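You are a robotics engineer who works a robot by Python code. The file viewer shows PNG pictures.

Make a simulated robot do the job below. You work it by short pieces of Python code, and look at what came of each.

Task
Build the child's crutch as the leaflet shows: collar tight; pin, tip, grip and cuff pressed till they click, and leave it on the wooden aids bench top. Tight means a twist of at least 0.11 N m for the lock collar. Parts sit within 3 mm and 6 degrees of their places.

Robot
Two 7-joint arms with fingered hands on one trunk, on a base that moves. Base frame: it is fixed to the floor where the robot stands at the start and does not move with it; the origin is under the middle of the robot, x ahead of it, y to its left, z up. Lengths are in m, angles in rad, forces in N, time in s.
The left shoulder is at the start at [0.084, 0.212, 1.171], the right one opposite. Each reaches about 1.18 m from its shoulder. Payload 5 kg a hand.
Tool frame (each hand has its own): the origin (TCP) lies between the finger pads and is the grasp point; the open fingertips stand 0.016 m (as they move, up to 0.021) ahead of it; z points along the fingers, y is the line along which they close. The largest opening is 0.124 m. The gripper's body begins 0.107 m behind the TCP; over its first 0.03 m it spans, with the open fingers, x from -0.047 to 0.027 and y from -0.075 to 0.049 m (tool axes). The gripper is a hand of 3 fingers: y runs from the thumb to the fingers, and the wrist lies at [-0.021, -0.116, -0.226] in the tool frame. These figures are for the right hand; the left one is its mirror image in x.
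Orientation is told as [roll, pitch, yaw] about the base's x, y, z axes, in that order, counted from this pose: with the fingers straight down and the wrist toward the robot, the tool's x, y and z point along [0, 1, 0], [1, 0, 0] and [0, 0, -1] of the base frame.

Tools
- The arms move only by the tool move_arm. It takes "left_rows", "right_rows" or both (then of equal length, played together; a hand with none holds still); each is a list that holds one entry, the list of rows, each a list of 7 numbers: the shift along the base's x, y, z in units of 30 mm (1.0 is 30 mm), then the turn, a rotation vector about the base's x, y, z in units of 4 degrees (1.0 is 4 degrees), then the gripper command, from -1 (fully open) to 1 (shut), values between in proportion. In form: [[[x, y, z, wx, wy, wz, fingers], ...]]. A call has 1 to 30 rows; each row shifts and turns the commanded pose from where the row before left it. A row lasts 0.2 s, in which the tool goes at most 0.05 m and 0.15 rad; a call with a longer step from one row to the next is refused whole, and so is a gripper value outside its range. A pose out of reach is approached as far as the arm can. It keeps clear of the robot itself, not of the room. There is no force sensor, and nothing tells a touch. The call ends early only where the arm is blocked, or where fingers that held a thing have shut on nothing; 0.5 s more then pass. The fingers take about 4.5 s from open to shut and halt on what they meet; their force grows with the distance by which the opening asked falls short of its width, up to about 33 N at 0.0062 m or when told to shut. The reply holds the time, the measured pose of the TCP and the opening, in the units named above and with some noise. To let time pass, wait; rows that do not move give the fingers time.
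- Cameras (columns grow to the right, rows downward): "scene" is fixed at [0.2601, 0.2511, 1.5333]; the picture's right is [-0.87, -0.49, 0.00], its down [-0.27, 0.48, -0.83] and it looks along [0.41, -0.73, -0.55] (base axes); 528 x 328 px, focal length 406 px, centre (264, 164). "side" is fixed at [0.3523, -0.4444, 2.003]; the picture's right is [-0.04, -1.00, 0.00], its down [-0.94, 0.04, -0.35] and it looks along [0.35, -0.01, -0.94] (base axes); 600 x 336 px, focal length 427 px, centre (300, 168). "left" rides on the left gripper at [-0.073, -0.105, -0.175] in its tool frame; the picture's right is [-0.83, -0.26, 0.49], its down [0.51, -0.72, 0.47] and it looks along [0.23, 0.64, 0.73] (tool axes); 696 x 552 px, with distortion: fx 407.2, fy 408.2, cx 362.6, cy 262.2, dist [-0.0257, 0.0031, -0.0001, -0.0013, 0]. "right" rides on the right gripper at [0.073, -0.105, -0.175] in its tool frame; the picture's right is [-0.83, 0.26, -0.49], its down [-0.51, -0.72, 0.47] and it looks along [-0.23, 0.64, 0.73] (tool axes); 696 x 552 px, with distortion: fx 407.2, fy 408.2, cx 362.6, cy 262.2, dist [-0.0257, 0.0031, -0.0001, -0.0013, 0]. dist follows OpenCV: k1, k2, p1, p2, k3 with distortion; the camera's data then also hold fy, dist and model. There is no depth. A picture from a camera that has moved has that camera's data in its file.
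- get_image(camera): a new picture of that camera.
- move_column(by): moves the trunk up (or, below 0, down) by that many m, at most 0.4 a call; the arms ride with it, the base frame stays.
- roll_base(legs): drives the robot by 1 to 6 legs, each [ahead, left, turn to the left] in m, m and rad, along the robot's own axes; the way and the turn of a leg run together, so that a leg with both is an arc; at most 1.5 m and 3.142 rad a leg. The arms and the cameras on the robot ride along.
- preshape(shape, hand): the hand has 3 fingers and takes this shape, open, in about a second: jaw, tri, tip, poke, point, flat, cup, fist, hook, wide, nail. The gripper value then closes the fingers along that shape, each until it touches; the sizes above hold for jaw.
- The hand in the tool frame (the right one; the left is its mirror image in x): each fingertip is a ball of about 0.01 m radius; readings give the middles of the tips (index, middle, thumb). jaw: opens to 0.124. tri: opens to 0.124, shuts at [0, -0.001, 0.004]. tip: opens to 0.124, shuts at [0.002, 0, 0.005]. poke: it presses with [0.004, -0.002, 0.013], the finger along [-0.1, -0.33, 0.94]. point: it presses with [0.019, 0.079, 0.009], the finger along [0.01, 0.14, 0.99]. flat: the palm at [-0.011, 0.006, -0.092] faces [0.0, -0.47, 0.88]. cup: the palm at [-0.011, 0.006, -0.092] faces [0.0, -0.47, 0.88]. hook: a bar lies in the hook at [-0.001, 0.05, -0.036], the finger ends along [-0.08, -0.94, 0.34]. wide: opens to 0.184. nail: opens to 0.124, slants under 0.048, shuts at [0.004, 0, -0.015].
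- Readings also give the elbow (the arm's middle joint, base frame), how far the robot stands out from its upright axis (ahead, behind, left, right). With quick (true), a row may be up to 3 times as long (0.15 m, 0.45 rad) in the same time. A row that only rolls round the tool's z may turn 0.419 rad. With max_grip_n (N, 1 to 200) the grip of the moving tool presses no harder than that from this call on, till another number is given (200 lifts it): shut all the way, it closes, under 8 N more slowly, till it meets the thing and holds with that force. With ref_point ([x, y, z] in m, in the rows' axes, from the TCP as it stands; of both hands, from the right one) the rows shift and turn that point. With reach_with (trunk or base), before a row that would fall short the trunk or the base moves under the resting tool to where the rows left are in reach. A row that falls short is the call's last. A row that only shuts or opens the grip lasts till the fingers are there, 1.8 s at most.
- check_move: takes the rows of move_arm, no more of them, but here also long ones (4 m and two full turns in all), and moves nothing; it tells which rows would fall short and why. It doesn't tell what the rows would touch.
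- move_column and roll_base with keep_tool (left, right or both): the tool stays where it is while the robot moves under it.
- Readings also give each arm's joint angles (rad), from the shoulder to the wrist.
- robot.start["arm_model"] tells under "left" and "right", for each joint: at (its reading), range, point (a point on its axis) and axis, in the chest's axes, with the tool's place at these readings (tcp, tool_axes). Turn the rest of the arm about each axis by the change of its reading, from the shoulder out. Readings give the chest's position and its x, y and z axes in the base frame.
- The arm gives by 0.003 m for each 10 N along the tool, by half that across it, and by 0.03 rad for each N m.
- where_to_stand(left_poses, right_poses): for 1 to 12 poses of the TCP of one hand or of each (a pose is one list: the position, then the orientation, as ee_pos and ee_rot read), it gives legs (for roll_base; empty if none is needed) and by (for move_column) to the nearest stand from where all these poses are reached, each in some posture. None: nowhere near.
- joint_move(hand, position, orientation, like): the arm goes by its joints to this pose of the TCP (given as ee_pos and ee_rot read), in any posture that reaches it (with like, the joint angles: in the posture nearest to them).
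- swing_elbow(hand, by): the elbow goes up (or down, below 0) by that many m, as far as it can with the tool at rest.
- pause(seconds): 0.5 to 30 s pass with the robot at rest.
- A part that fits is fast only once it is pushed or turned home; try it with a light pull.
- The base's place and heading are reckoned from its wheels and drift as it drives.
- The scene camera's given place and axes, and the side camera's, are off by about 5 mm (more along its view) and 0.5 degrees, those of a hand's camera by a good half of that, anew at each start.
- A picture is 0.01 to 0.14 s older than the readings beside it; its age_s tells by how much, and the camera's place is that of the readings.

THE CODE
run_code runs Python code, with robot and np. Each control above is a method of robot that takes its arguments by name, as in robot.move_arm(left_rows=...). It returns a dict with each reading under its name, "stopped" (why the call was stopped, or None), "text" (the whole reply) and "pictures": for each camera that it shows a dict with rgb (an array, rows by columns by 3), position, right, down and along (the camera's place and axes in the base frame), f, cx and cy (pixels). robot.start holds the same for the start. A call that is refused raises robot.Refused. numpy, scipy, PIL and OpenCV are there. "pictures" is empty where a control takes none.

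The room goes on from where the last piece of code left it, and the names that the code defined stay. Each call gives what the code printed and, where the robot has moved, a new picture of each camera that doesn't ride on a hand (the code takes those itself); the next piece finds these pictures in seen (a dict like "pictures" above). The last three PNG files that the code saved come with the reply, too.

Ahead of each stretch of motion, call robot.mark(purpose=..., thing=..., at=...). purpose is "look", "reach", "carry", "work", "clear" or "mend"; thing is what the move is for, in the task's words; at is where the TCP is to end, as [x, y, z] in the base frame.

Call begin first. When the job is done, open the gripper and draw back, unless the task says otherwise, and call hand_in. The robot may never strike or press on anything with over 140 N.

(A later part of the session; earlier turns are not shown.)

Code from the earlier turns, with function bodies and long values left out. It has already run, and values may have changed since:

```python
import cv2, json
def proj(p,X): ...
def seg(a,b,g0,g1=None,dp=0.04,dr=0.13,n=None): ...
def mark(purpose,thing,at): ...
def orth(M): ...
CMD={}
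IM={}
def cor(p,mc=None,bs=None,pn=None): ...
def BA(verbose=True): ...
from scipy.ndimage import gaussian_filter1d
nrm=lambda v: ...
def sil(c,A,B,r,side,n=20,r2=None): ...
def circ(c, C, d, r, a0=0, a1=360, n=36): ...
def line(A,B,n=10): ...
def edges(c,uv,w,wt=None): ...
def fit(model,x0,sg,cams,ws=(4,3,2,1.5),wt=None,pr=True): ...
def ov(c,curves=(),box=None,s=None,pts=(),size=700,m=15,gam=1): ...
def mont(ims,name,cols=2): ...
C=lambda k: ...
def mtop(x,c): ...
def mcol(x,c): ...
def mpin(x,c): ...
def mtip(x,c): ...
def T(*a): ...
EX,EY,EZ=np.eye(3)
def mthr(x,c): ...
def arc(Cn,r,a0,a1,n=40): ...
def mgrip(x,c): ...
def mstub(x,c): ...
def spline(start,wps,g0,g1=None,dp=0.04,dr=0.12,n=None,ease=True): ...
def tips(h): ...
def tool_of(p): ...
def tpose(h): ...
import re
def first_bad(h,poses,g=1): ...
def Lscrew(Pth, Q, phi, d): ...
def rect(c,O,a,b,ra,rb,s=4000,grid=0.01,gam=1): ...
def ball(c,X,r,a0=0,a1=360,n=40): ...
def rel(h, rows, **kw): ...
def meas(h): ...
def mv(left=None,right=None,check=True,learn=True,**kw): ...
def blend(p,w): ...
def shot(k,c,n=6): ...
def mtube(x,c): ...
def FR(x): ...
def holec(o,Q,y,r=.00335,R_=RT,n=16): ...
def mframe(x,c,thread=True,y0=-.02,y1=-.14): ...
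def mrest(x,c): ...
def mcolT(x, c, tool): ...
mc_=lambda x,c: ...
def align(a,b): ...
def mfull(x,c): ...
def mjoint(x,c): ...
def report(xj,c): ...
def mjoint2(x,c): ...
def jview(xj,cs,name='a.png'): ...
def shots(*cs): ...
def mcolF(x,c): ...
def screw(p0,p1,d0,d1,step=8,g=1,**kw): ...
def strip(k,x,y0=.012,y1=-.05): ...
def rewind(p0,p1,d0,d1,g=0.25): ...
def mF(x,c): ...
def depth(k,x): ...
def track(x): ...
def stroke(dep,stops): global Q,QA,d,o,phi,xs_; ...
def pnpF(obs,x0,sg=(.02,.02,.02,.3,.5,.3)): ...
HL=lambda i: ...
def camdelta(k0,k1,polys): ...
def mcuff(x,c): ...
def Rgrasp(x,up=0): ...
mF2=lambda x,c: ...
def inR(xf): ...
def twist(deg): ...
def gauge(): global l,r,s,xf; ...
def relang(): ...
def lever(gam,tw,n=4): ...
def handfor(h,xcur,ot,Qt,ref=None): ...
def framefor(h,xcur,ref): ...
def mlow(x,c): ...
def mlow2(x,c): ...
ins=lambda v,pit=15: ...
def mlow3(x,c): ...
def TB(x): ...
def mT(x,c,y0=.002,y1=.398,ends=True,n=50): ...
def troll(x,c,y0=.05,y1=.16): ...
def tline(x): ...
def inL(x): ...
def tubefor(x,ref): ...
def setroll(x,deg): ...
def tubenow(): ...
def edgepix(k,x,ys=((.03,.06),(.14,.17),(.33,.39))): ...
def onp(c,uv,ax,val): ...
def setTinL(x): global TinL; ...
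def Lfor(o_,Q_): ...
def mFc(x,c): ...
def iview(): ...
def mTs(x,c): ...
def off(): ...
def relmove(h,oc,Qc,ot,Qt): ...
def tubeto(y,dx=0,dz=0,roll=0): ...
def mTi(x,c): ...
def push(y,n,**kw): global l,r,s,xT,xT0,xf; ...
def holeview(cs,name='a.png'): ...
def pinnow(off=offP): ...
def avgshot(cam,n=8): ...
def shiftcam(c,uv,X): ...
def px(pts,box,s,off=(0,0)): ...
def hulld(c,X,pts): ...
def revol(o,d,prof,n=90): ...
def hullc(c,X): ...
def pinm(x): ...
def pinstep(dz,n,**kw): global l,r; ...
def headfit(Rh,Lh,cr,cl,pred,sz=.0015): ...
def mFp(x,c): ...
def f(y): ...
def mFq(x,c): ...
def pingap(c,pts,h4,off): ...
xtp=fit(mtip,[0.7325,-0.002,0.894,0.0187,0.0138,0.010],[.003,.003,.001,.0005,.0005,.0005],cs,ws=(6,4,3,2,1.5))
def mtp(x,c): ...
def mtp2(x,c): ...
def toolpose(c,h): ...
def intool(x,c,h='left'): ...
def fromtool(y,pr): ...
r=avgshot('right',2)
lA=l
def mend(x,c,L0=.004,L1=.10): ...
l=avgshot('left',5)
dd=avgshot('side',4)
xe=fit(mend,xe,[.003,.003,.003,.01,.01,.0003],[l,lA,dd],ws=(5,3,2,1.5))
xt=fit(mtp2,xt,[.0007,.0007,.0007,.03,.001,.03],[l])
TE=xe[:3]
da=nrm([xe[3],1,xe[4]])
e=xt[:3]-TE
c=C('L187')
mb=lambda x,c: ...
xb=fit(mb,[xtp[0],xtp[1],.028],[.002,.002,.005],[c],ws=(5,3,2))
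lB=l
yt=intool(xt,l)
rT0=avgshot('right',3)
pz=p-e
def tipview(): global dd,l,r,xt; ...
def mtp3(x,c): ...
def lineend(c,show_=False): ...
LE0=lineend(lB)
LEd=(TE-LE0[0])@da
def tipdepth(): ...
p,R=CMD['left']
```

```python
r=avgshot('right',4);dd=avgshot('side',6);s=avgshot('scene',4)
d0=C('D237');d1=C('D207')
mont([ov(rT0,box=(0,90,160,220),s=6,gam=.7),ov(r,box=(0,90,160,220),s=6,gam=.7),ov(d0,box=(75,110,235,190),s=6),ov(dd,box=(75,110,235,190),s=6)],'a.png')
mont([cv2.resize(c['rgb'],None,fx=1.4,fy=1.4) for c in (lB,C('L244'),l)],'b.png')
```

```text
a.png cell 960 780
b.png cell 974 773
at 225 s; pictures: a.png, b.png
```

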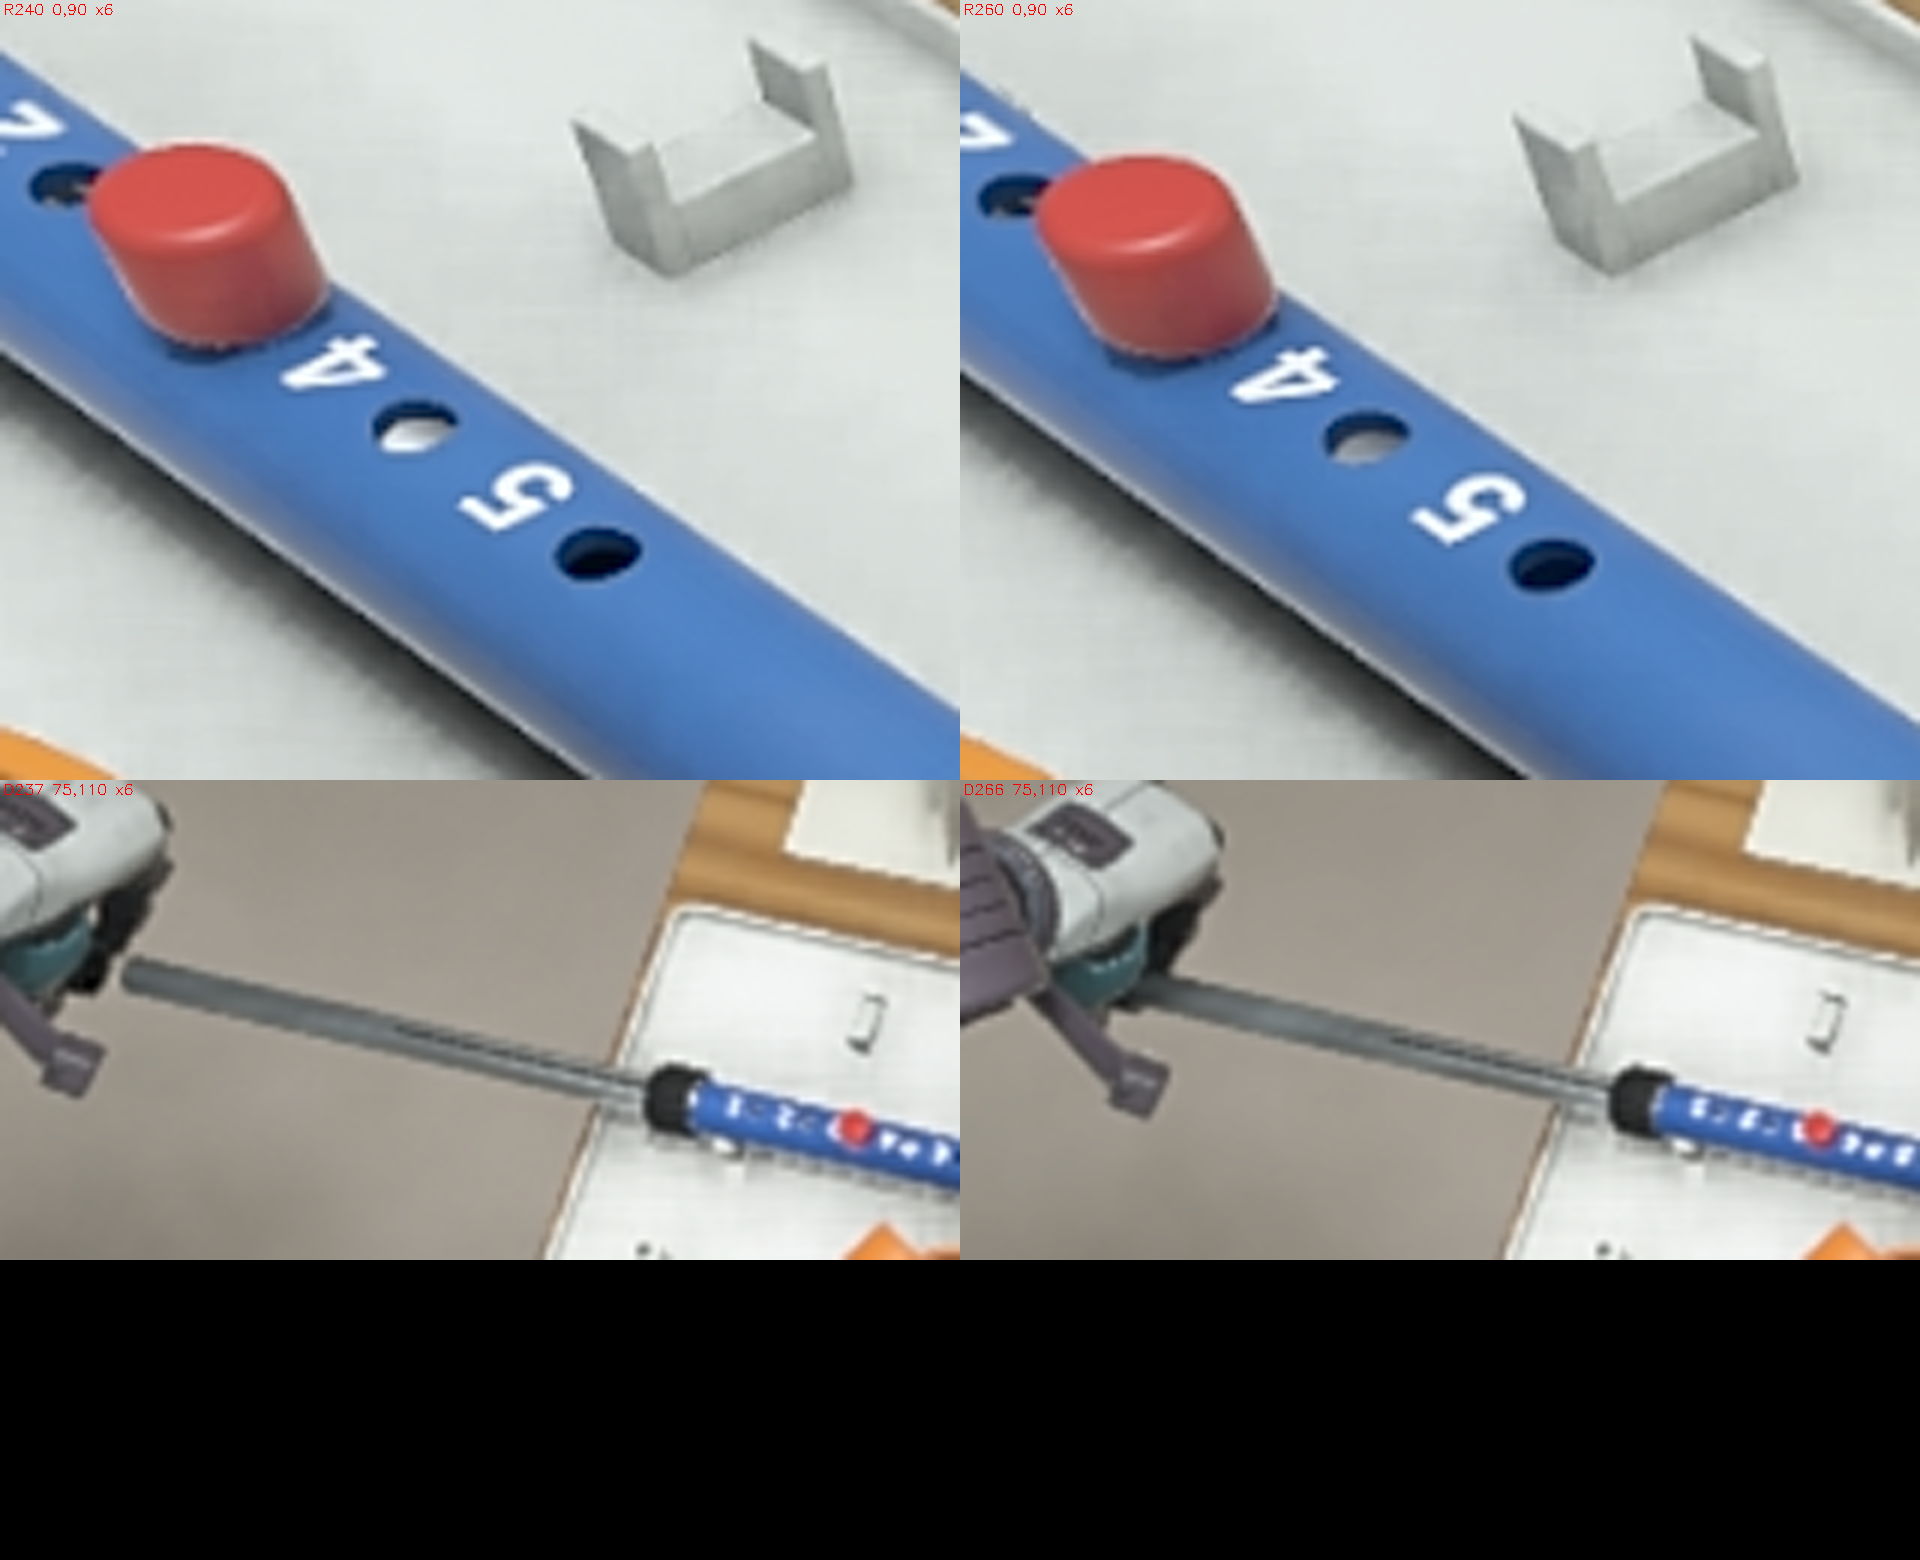

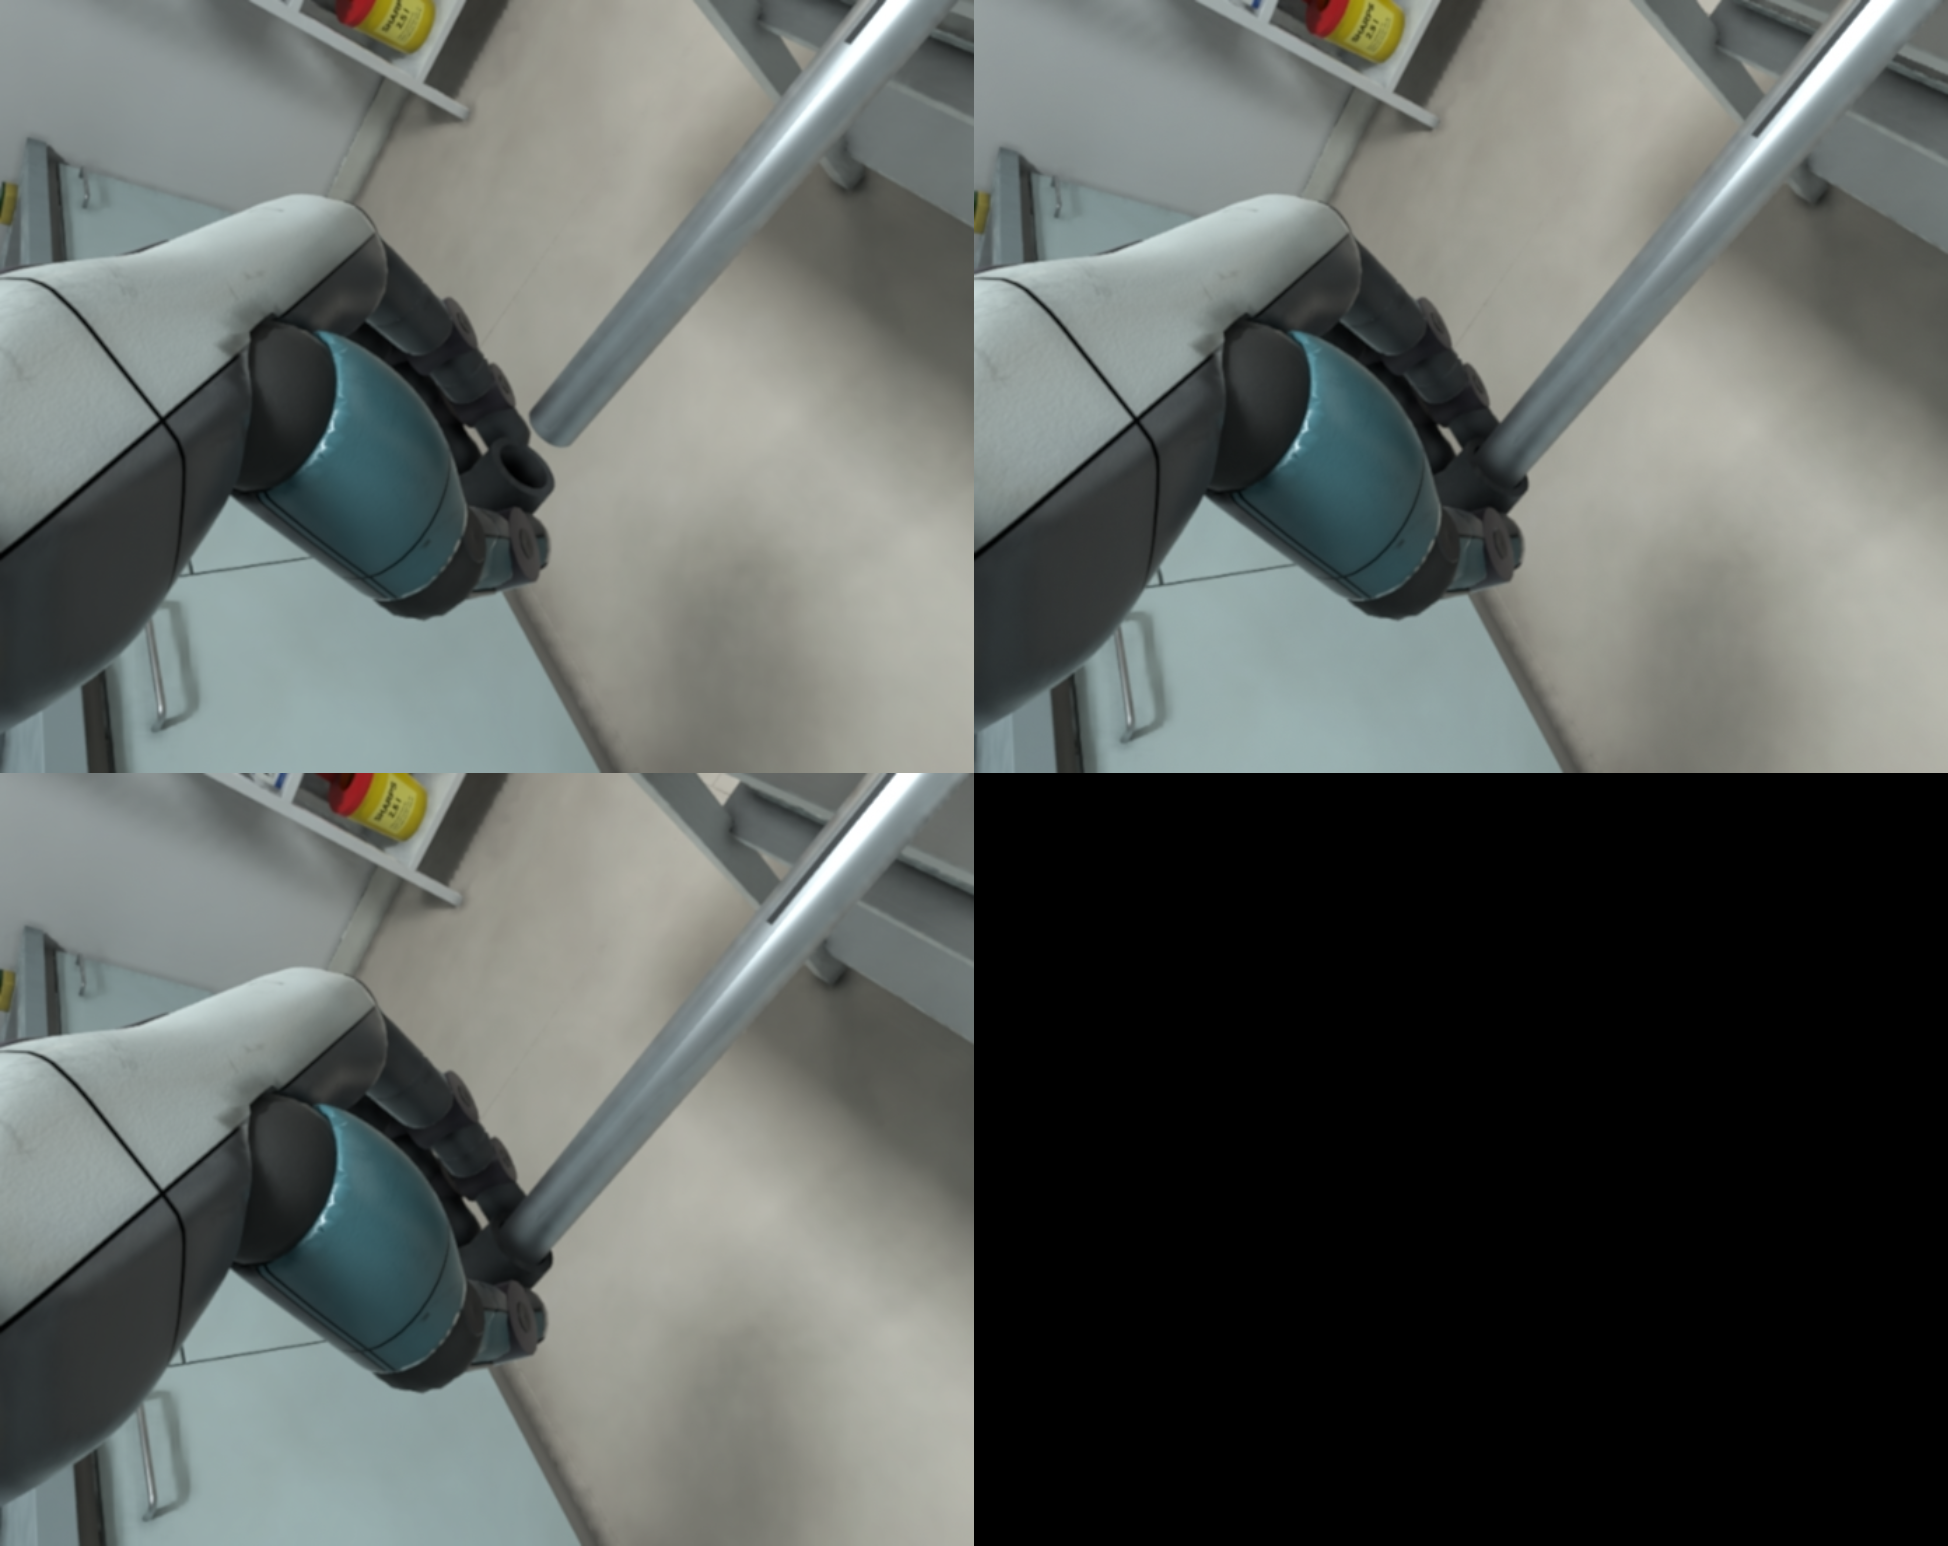

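```python
def shiftpx(a,b,box):
    g=lambda c:cv2.cvtColor(c['rgb'],cv2.COLOR_RGB2GRAY).astype(np.float32)
    A=g(a)[box[1]:box[3],box[0]:box[2]];W=np.array([[1,0,box[0]],[0,1,box[1]]],np.float32)
    m=cv2.matchTemplate(g(b),A,cv2.TM_CCOEFF_NORMED);y0,x0=max(0,box[1]-20),max(0,box[0]-20);sub=m[y0:box[1]+21,x0:box[0]+21];iy,ix=np.unravel_index(sub.argmax(),sub.shape);W[:,2]=x0+ix,y0+iy
    _,W=cv2.findTransformECC(A,g(b),W,cv2.MOTION_TRANSLATION,(3,100,1e-6),None,3);return W[:,2]-box[:2]
def rdef(): print('right cam: stand',shiftpx(rT0,r,(135,40,250,110)),'cradle',shiftpx(rT0,r,(88,88,150,142)),'junction',shiftpx(rT0,r,(225,270,335,385)))
rdef();rP=r;lP=l
p,R=CMD['left']
mark('mend','lower tube',p+da*.016)
mv(seg((p,R),(p+da*.006,R),1,n=3),None,learn=False)
tipview();tipdepth();rdef()
```

```text
right cam: stand [-2.7536 -0.6057] cradle [-3.0298 -0.3594] junction [0.5215 1.5509]
left err mm [-0.4  0.3 -0.1] deg [0.03 0.1  0.16] w 0.0228 [[-0.0088, 0.0196, 0.0052], [0.0147, 0.0214, 0.0046], [-0.0016, -0.0231, 0.004]]
fit [ 0.8091  0.3211  0.8749 -0.0204 -0.9998  0.0033] sd(e-3) [ 0.32  0.51  0.56 15.91  1.   18.89] n 29 med 0.31
slip [0.0003 0.001  0.0006] depth (fixed tube) 0.019697869002462277
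b.png cell 940 750
line end (array([0.8066, 0.1901, 0.8753]), np.float64(-3.0000000000000004)) depth 0.00799051544023574
right cam: stand [-0.9239  0.2941] cradle [-0.9892  0.4696] junction [0.2606 1.0573]
at 226 s; pictures: scene, side, b.png
```

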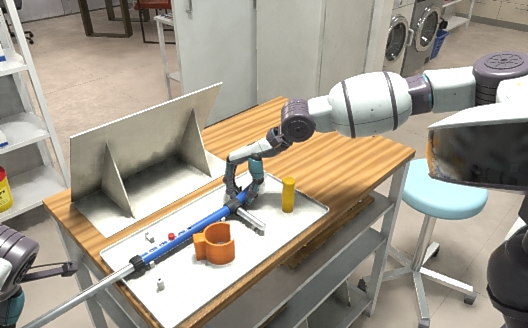

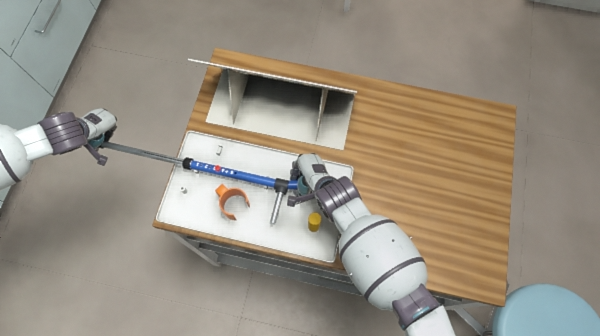

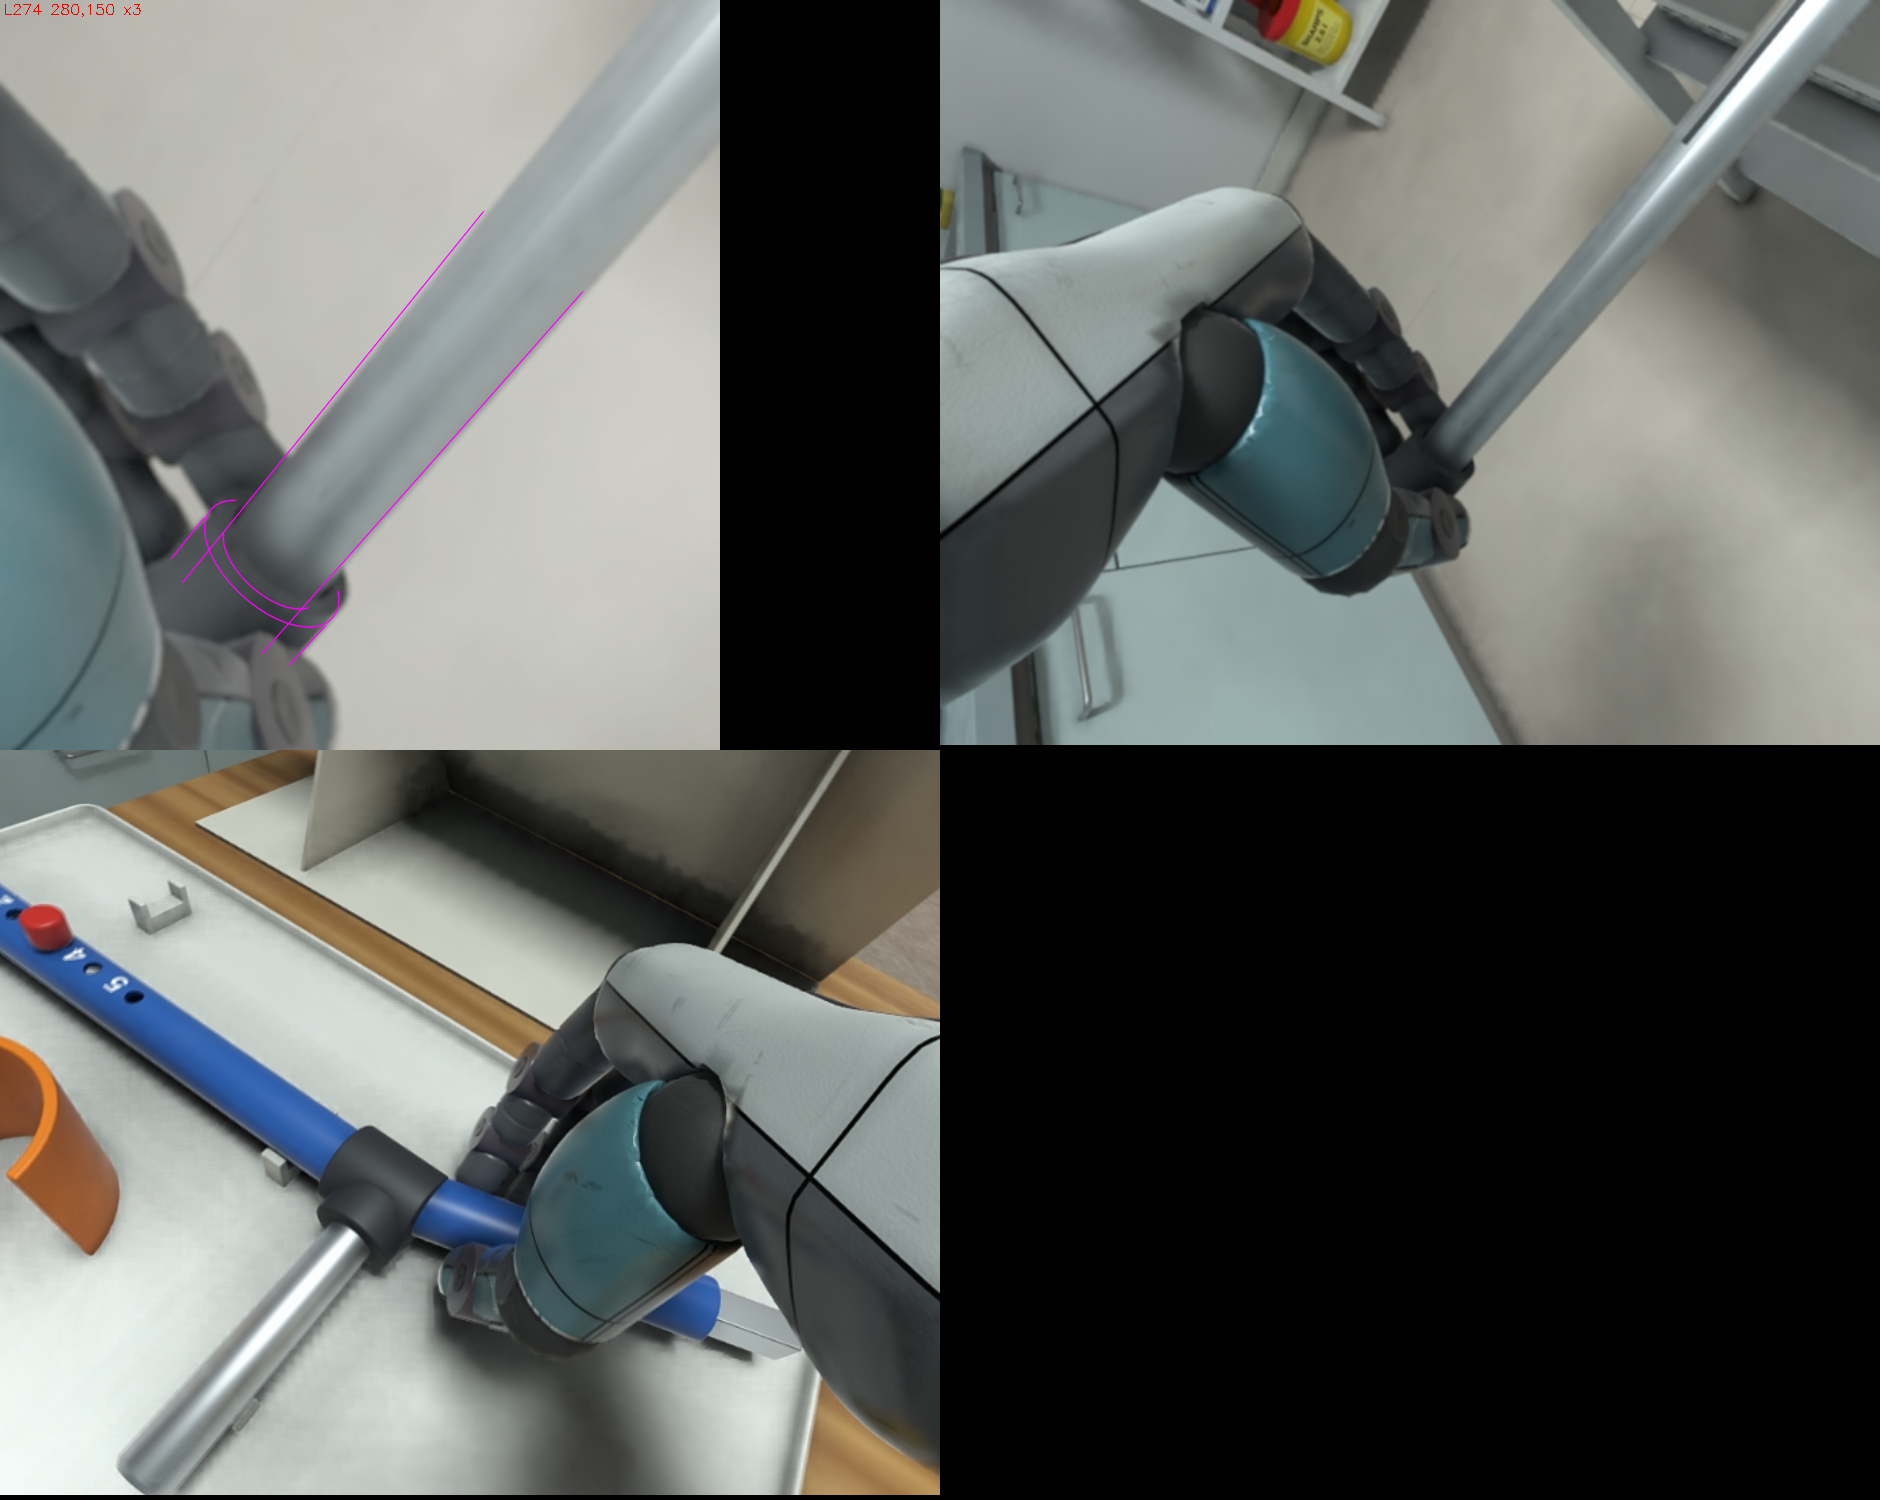

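```python
print([k for k in IM if int(re.sub(r'\D','',k) or 0)>236])
PR=[([(30,45),(200,20),(330,30),(690,230),(640,150),(480,140),(430,170),(340,270),(250,250),(70,110)],.854),([(0,215),(60,215),(110,320),(70,385),(0,330)],.88)]
for k in ('R246','R254','R260','R276'): print(k,camdelta('R240',k,PR),np.round((IM[k]['ee']['right'][0]-IM['R240']['ee']['right'][0])*1000,1))
```

```text
['D237', 'R238', 'R239', 'R240', 'L241', 'L242', 'L243', 'L244', 'R245', 'R246', 'D247', 'D248', 'L249', 'L250', 'L251', 'L252', 'R253', 'R254', 'D255', 'D256', 'R257', 'R258', 'R259', 'R260', 'D261', 'D262', 'D263', 'D264', 'D265', 'D266', 'S267', 'S268', 'S269', 'S270', 'L271', 'L272', 'L273', 'L274', 'R275', 'R276', 'D277', 'D278']
R246 (array([-0.02, -0.37,  0.73,  0.86,  1.31, -0.1 ]), np.float32(0.93)) [ 0.1 -0.2  0.4]
R254 (array([ 0.34, -1.71,  0.58, -1.48,  1.16, -2.9 ]), np.float32(1.45)) [ 1.4 -2.2  0.8]
R260 (array([ 0.31, -1.72,  0.61, -1.59,  1.07, -3.01]), np.float32(1.46)) [ 1.4 -2.2  0.8]
R276 (array([ 0.18, -0.49,  0.81, -0.44,  1.99, -1.28]), np.float32(1.0)) [ 0.8 -1.   1.3]
at 226 s; pictures: none, as the robot has not moved
```

```python
def step(d,n=3,**kw):
    p,R=CMD['left']
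    mv(seg((p,R),(p+da*d,R),1,n=n),None,learn=False,**kw)
    tipview();tipdepth();print('right defl',camdelta('R240',r['key'],PR))
step(.005)
```

```text
left err mm [-0.3 -0.3  0.1] deg [0.02 0.04 0.08] w 0.0222 [[-0.0088, 0.0196, 0.0052], [0.0166, 0.0218, 0.005], [-0.0016, -0.0231, 0.004]]
fit [ 0.8094  0.3224  0.8745 -0.0269 -0.9997 -0.0024] sd(e-3) [ 0.31  0.44  0.56 14.41  1.   14.63] n 33 med 0.25
slip [ 0.0003 -0.0005  0.0002] depth (fixed tube) 0.01837920085158769
b.png cell 940 750
line end (array([0.8068, 0.1942, 0.8755]), np.float64(-4.0)) depth 0.010773412904067498
right defl (array([ 0.06, -0.57,  0.98,  0.12,  1.93, -1.45]), np.float32(1.05))
at 227 s; pictures: scene, side, b.png
```

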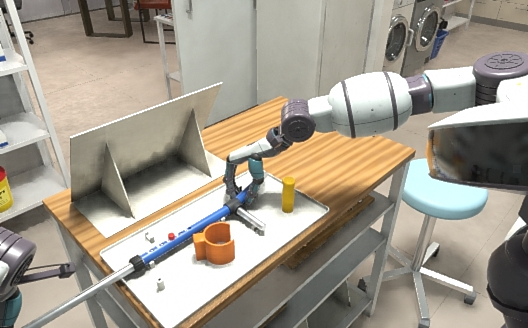

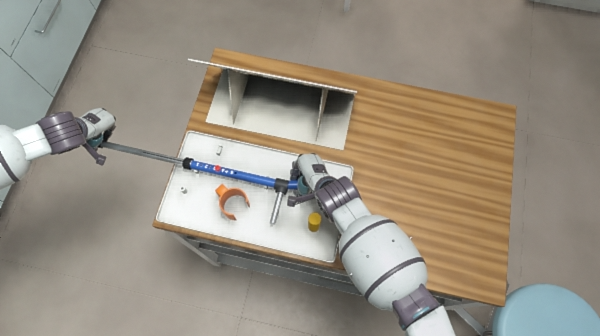

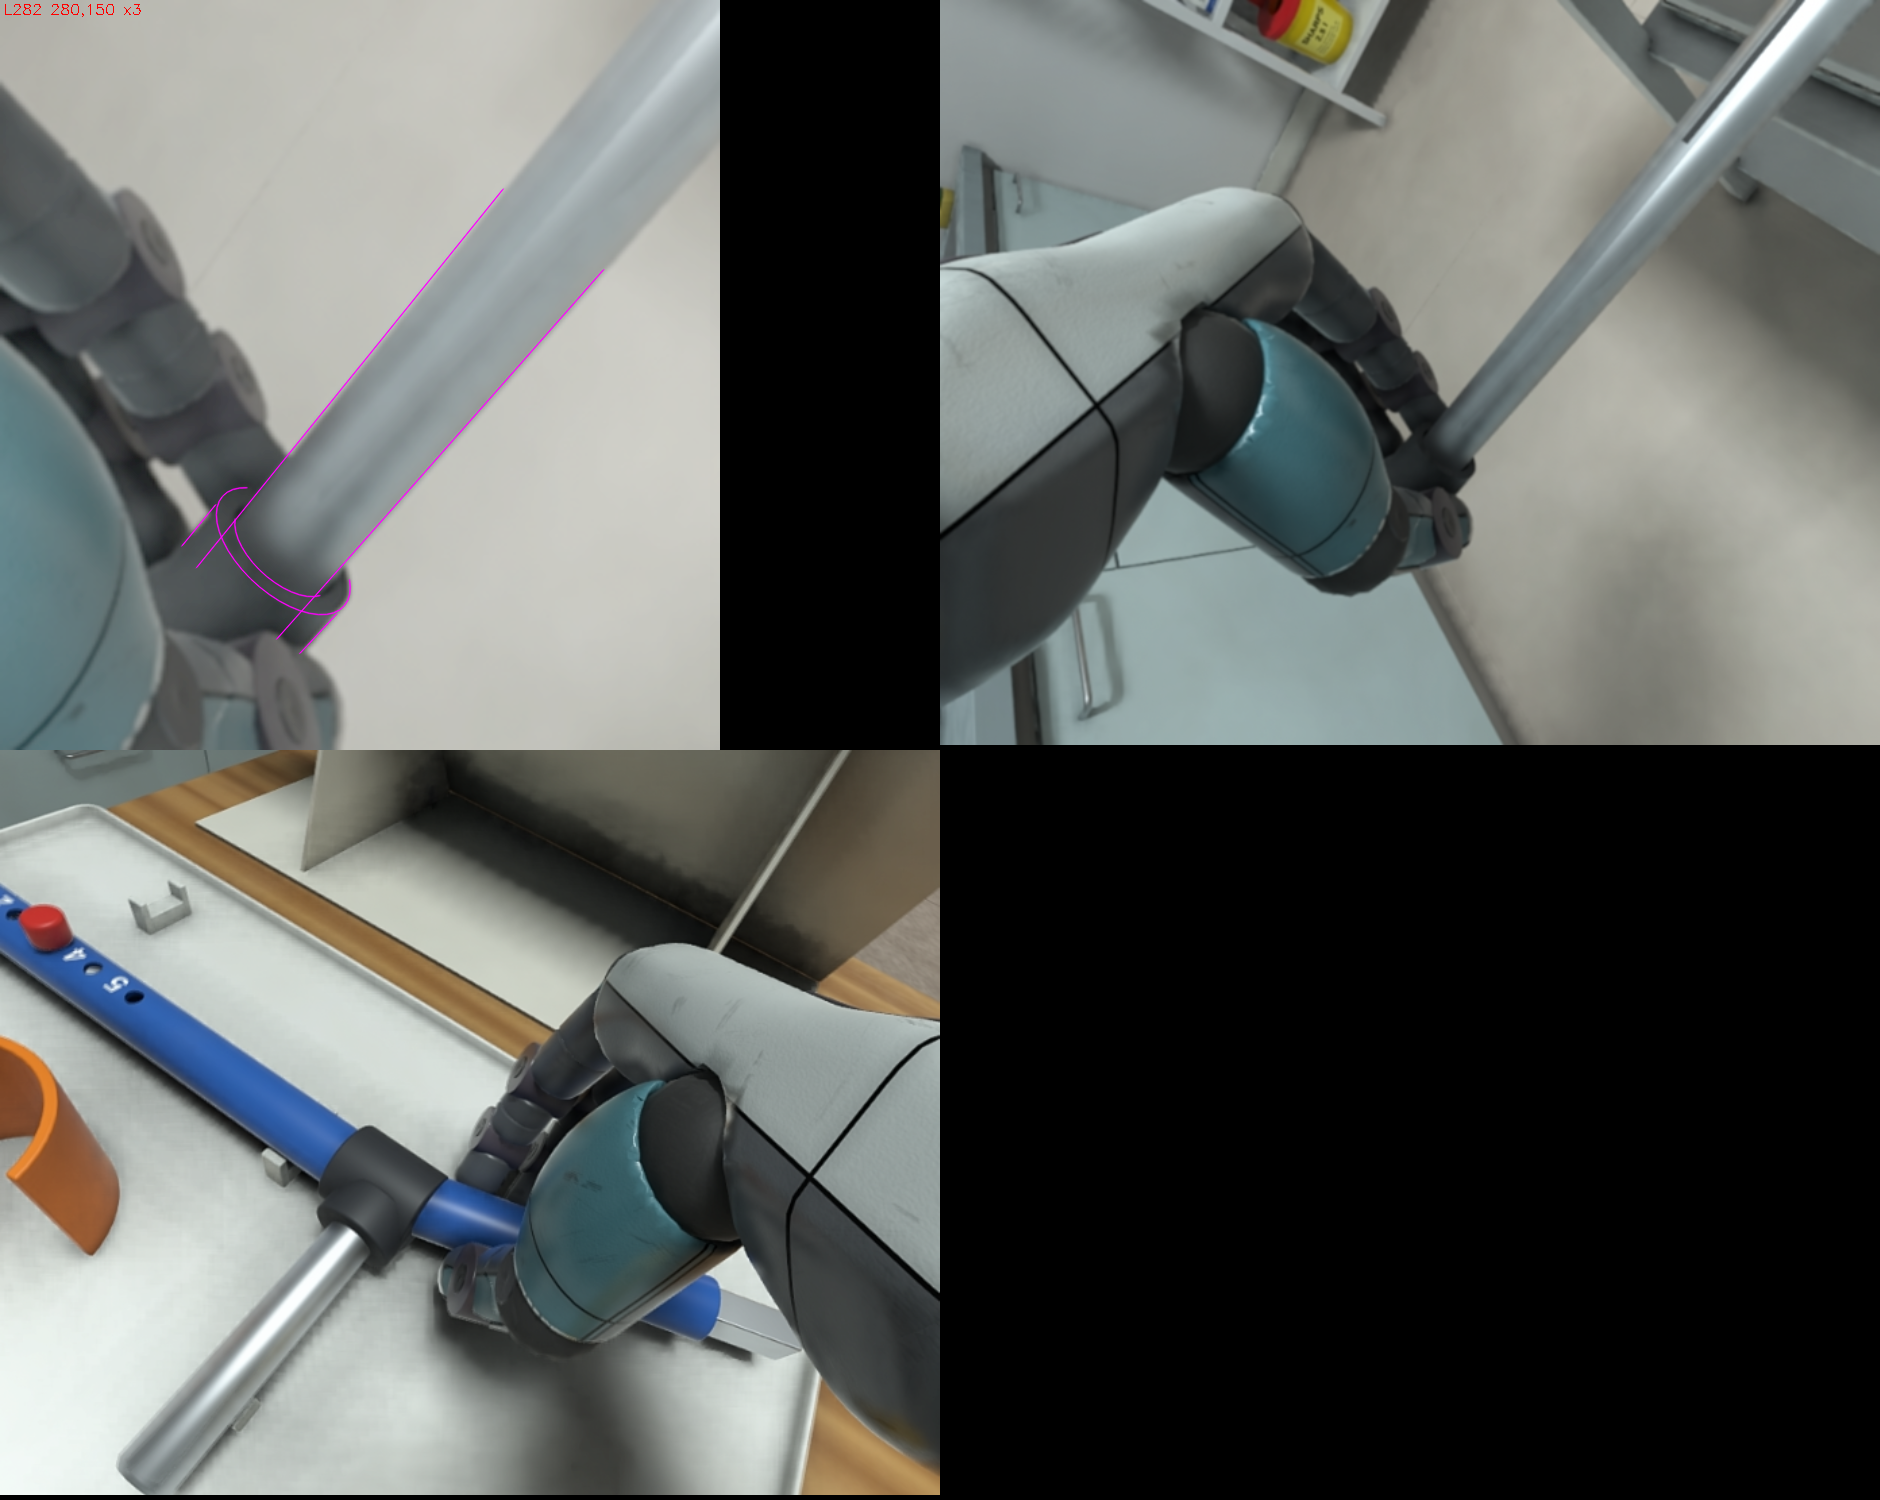

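```python
ks=[k for k in IM if k[0] in 'LR' and re.sub(r'\D','',k) and int(re.sub(r'\D','',k))<=70]
print(ks)
def thumbs(ks,name,cols=6,w=320):
    ims=[]
    for k in ks:
        a=cv2.resize(IM[k]['rgb'],(w,int(w*552/696)),interpolation=cv2.INTER_AREA);cv2.putText(a,k,(3,16),0,.6,(255,0,0),2);ims.append(a)
    mont(ims,name,cols)
n=lambda k:int(re.sub(r'\D','',k))
thumbs([k for k in ks if n(k)<=10],'a.png')
thumbs([k for k in ks if n(k)>=51],'b.png')
```

```text
['L0', 'R0', 'L1', 'L2', 'R2', 'L3', 'R3', 'L4', 'R4', 'L5', 'R5', 'L6', 'R6', 'L7', 'R7', 'L8', 'R8', 'L9', 'R9', 'L10', 'R10', 'R11', 'R12', 'L12', 'R13', 'L13', 'R14', 'L14', 'R15', 'L15', 'R16', 'L16', 'R17', 'L17', 'R18', 'L18', 'R19', 'L19', 'R20', 'L20', 'R21', 'R22', 'R23', 'R24', 'R25', 'R26', 'R27', 'R28', 'R29', 'R30', 'R31', 'L31', 'R32', 'L32', 'R33', 'L33', 'R34', 'L34', 'R35', 'L35', 'R36', 'R37', 'L37', 'R38', 'L38', 'R39', 'R40', 'L40', 'R41', 'L41', 'R42', 'L42', 'R43', 'L43', 'R44', 'L44', 'R45', 'L45', 'R46', 'L46', 'R47', 'L47', 'R48', 'L48', 'R49', 'L49', 'R50', 'L50', 'R51', 'L51', 'R52', 'L52', 'R53', 'L53', 'R54', 'L54', 'R55', 'L55', 'R56', 'L56', 'R57', 'L57', 'R58', 'L58', 'R59', 'L59', 'R60', 'L60', 'R61', 'L61', 'R62', 'L62', 'L63', 'R64', 'L64', 'R65', 'L65', 'R66', 'L66', 'R67', 'L67', 'R68', 'L68', 'R69', 'L69', 'R70', 'L70']
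a.png cell 320 253
b.png cell 320 253
at 227 s; pictures: a.png, b.png
```

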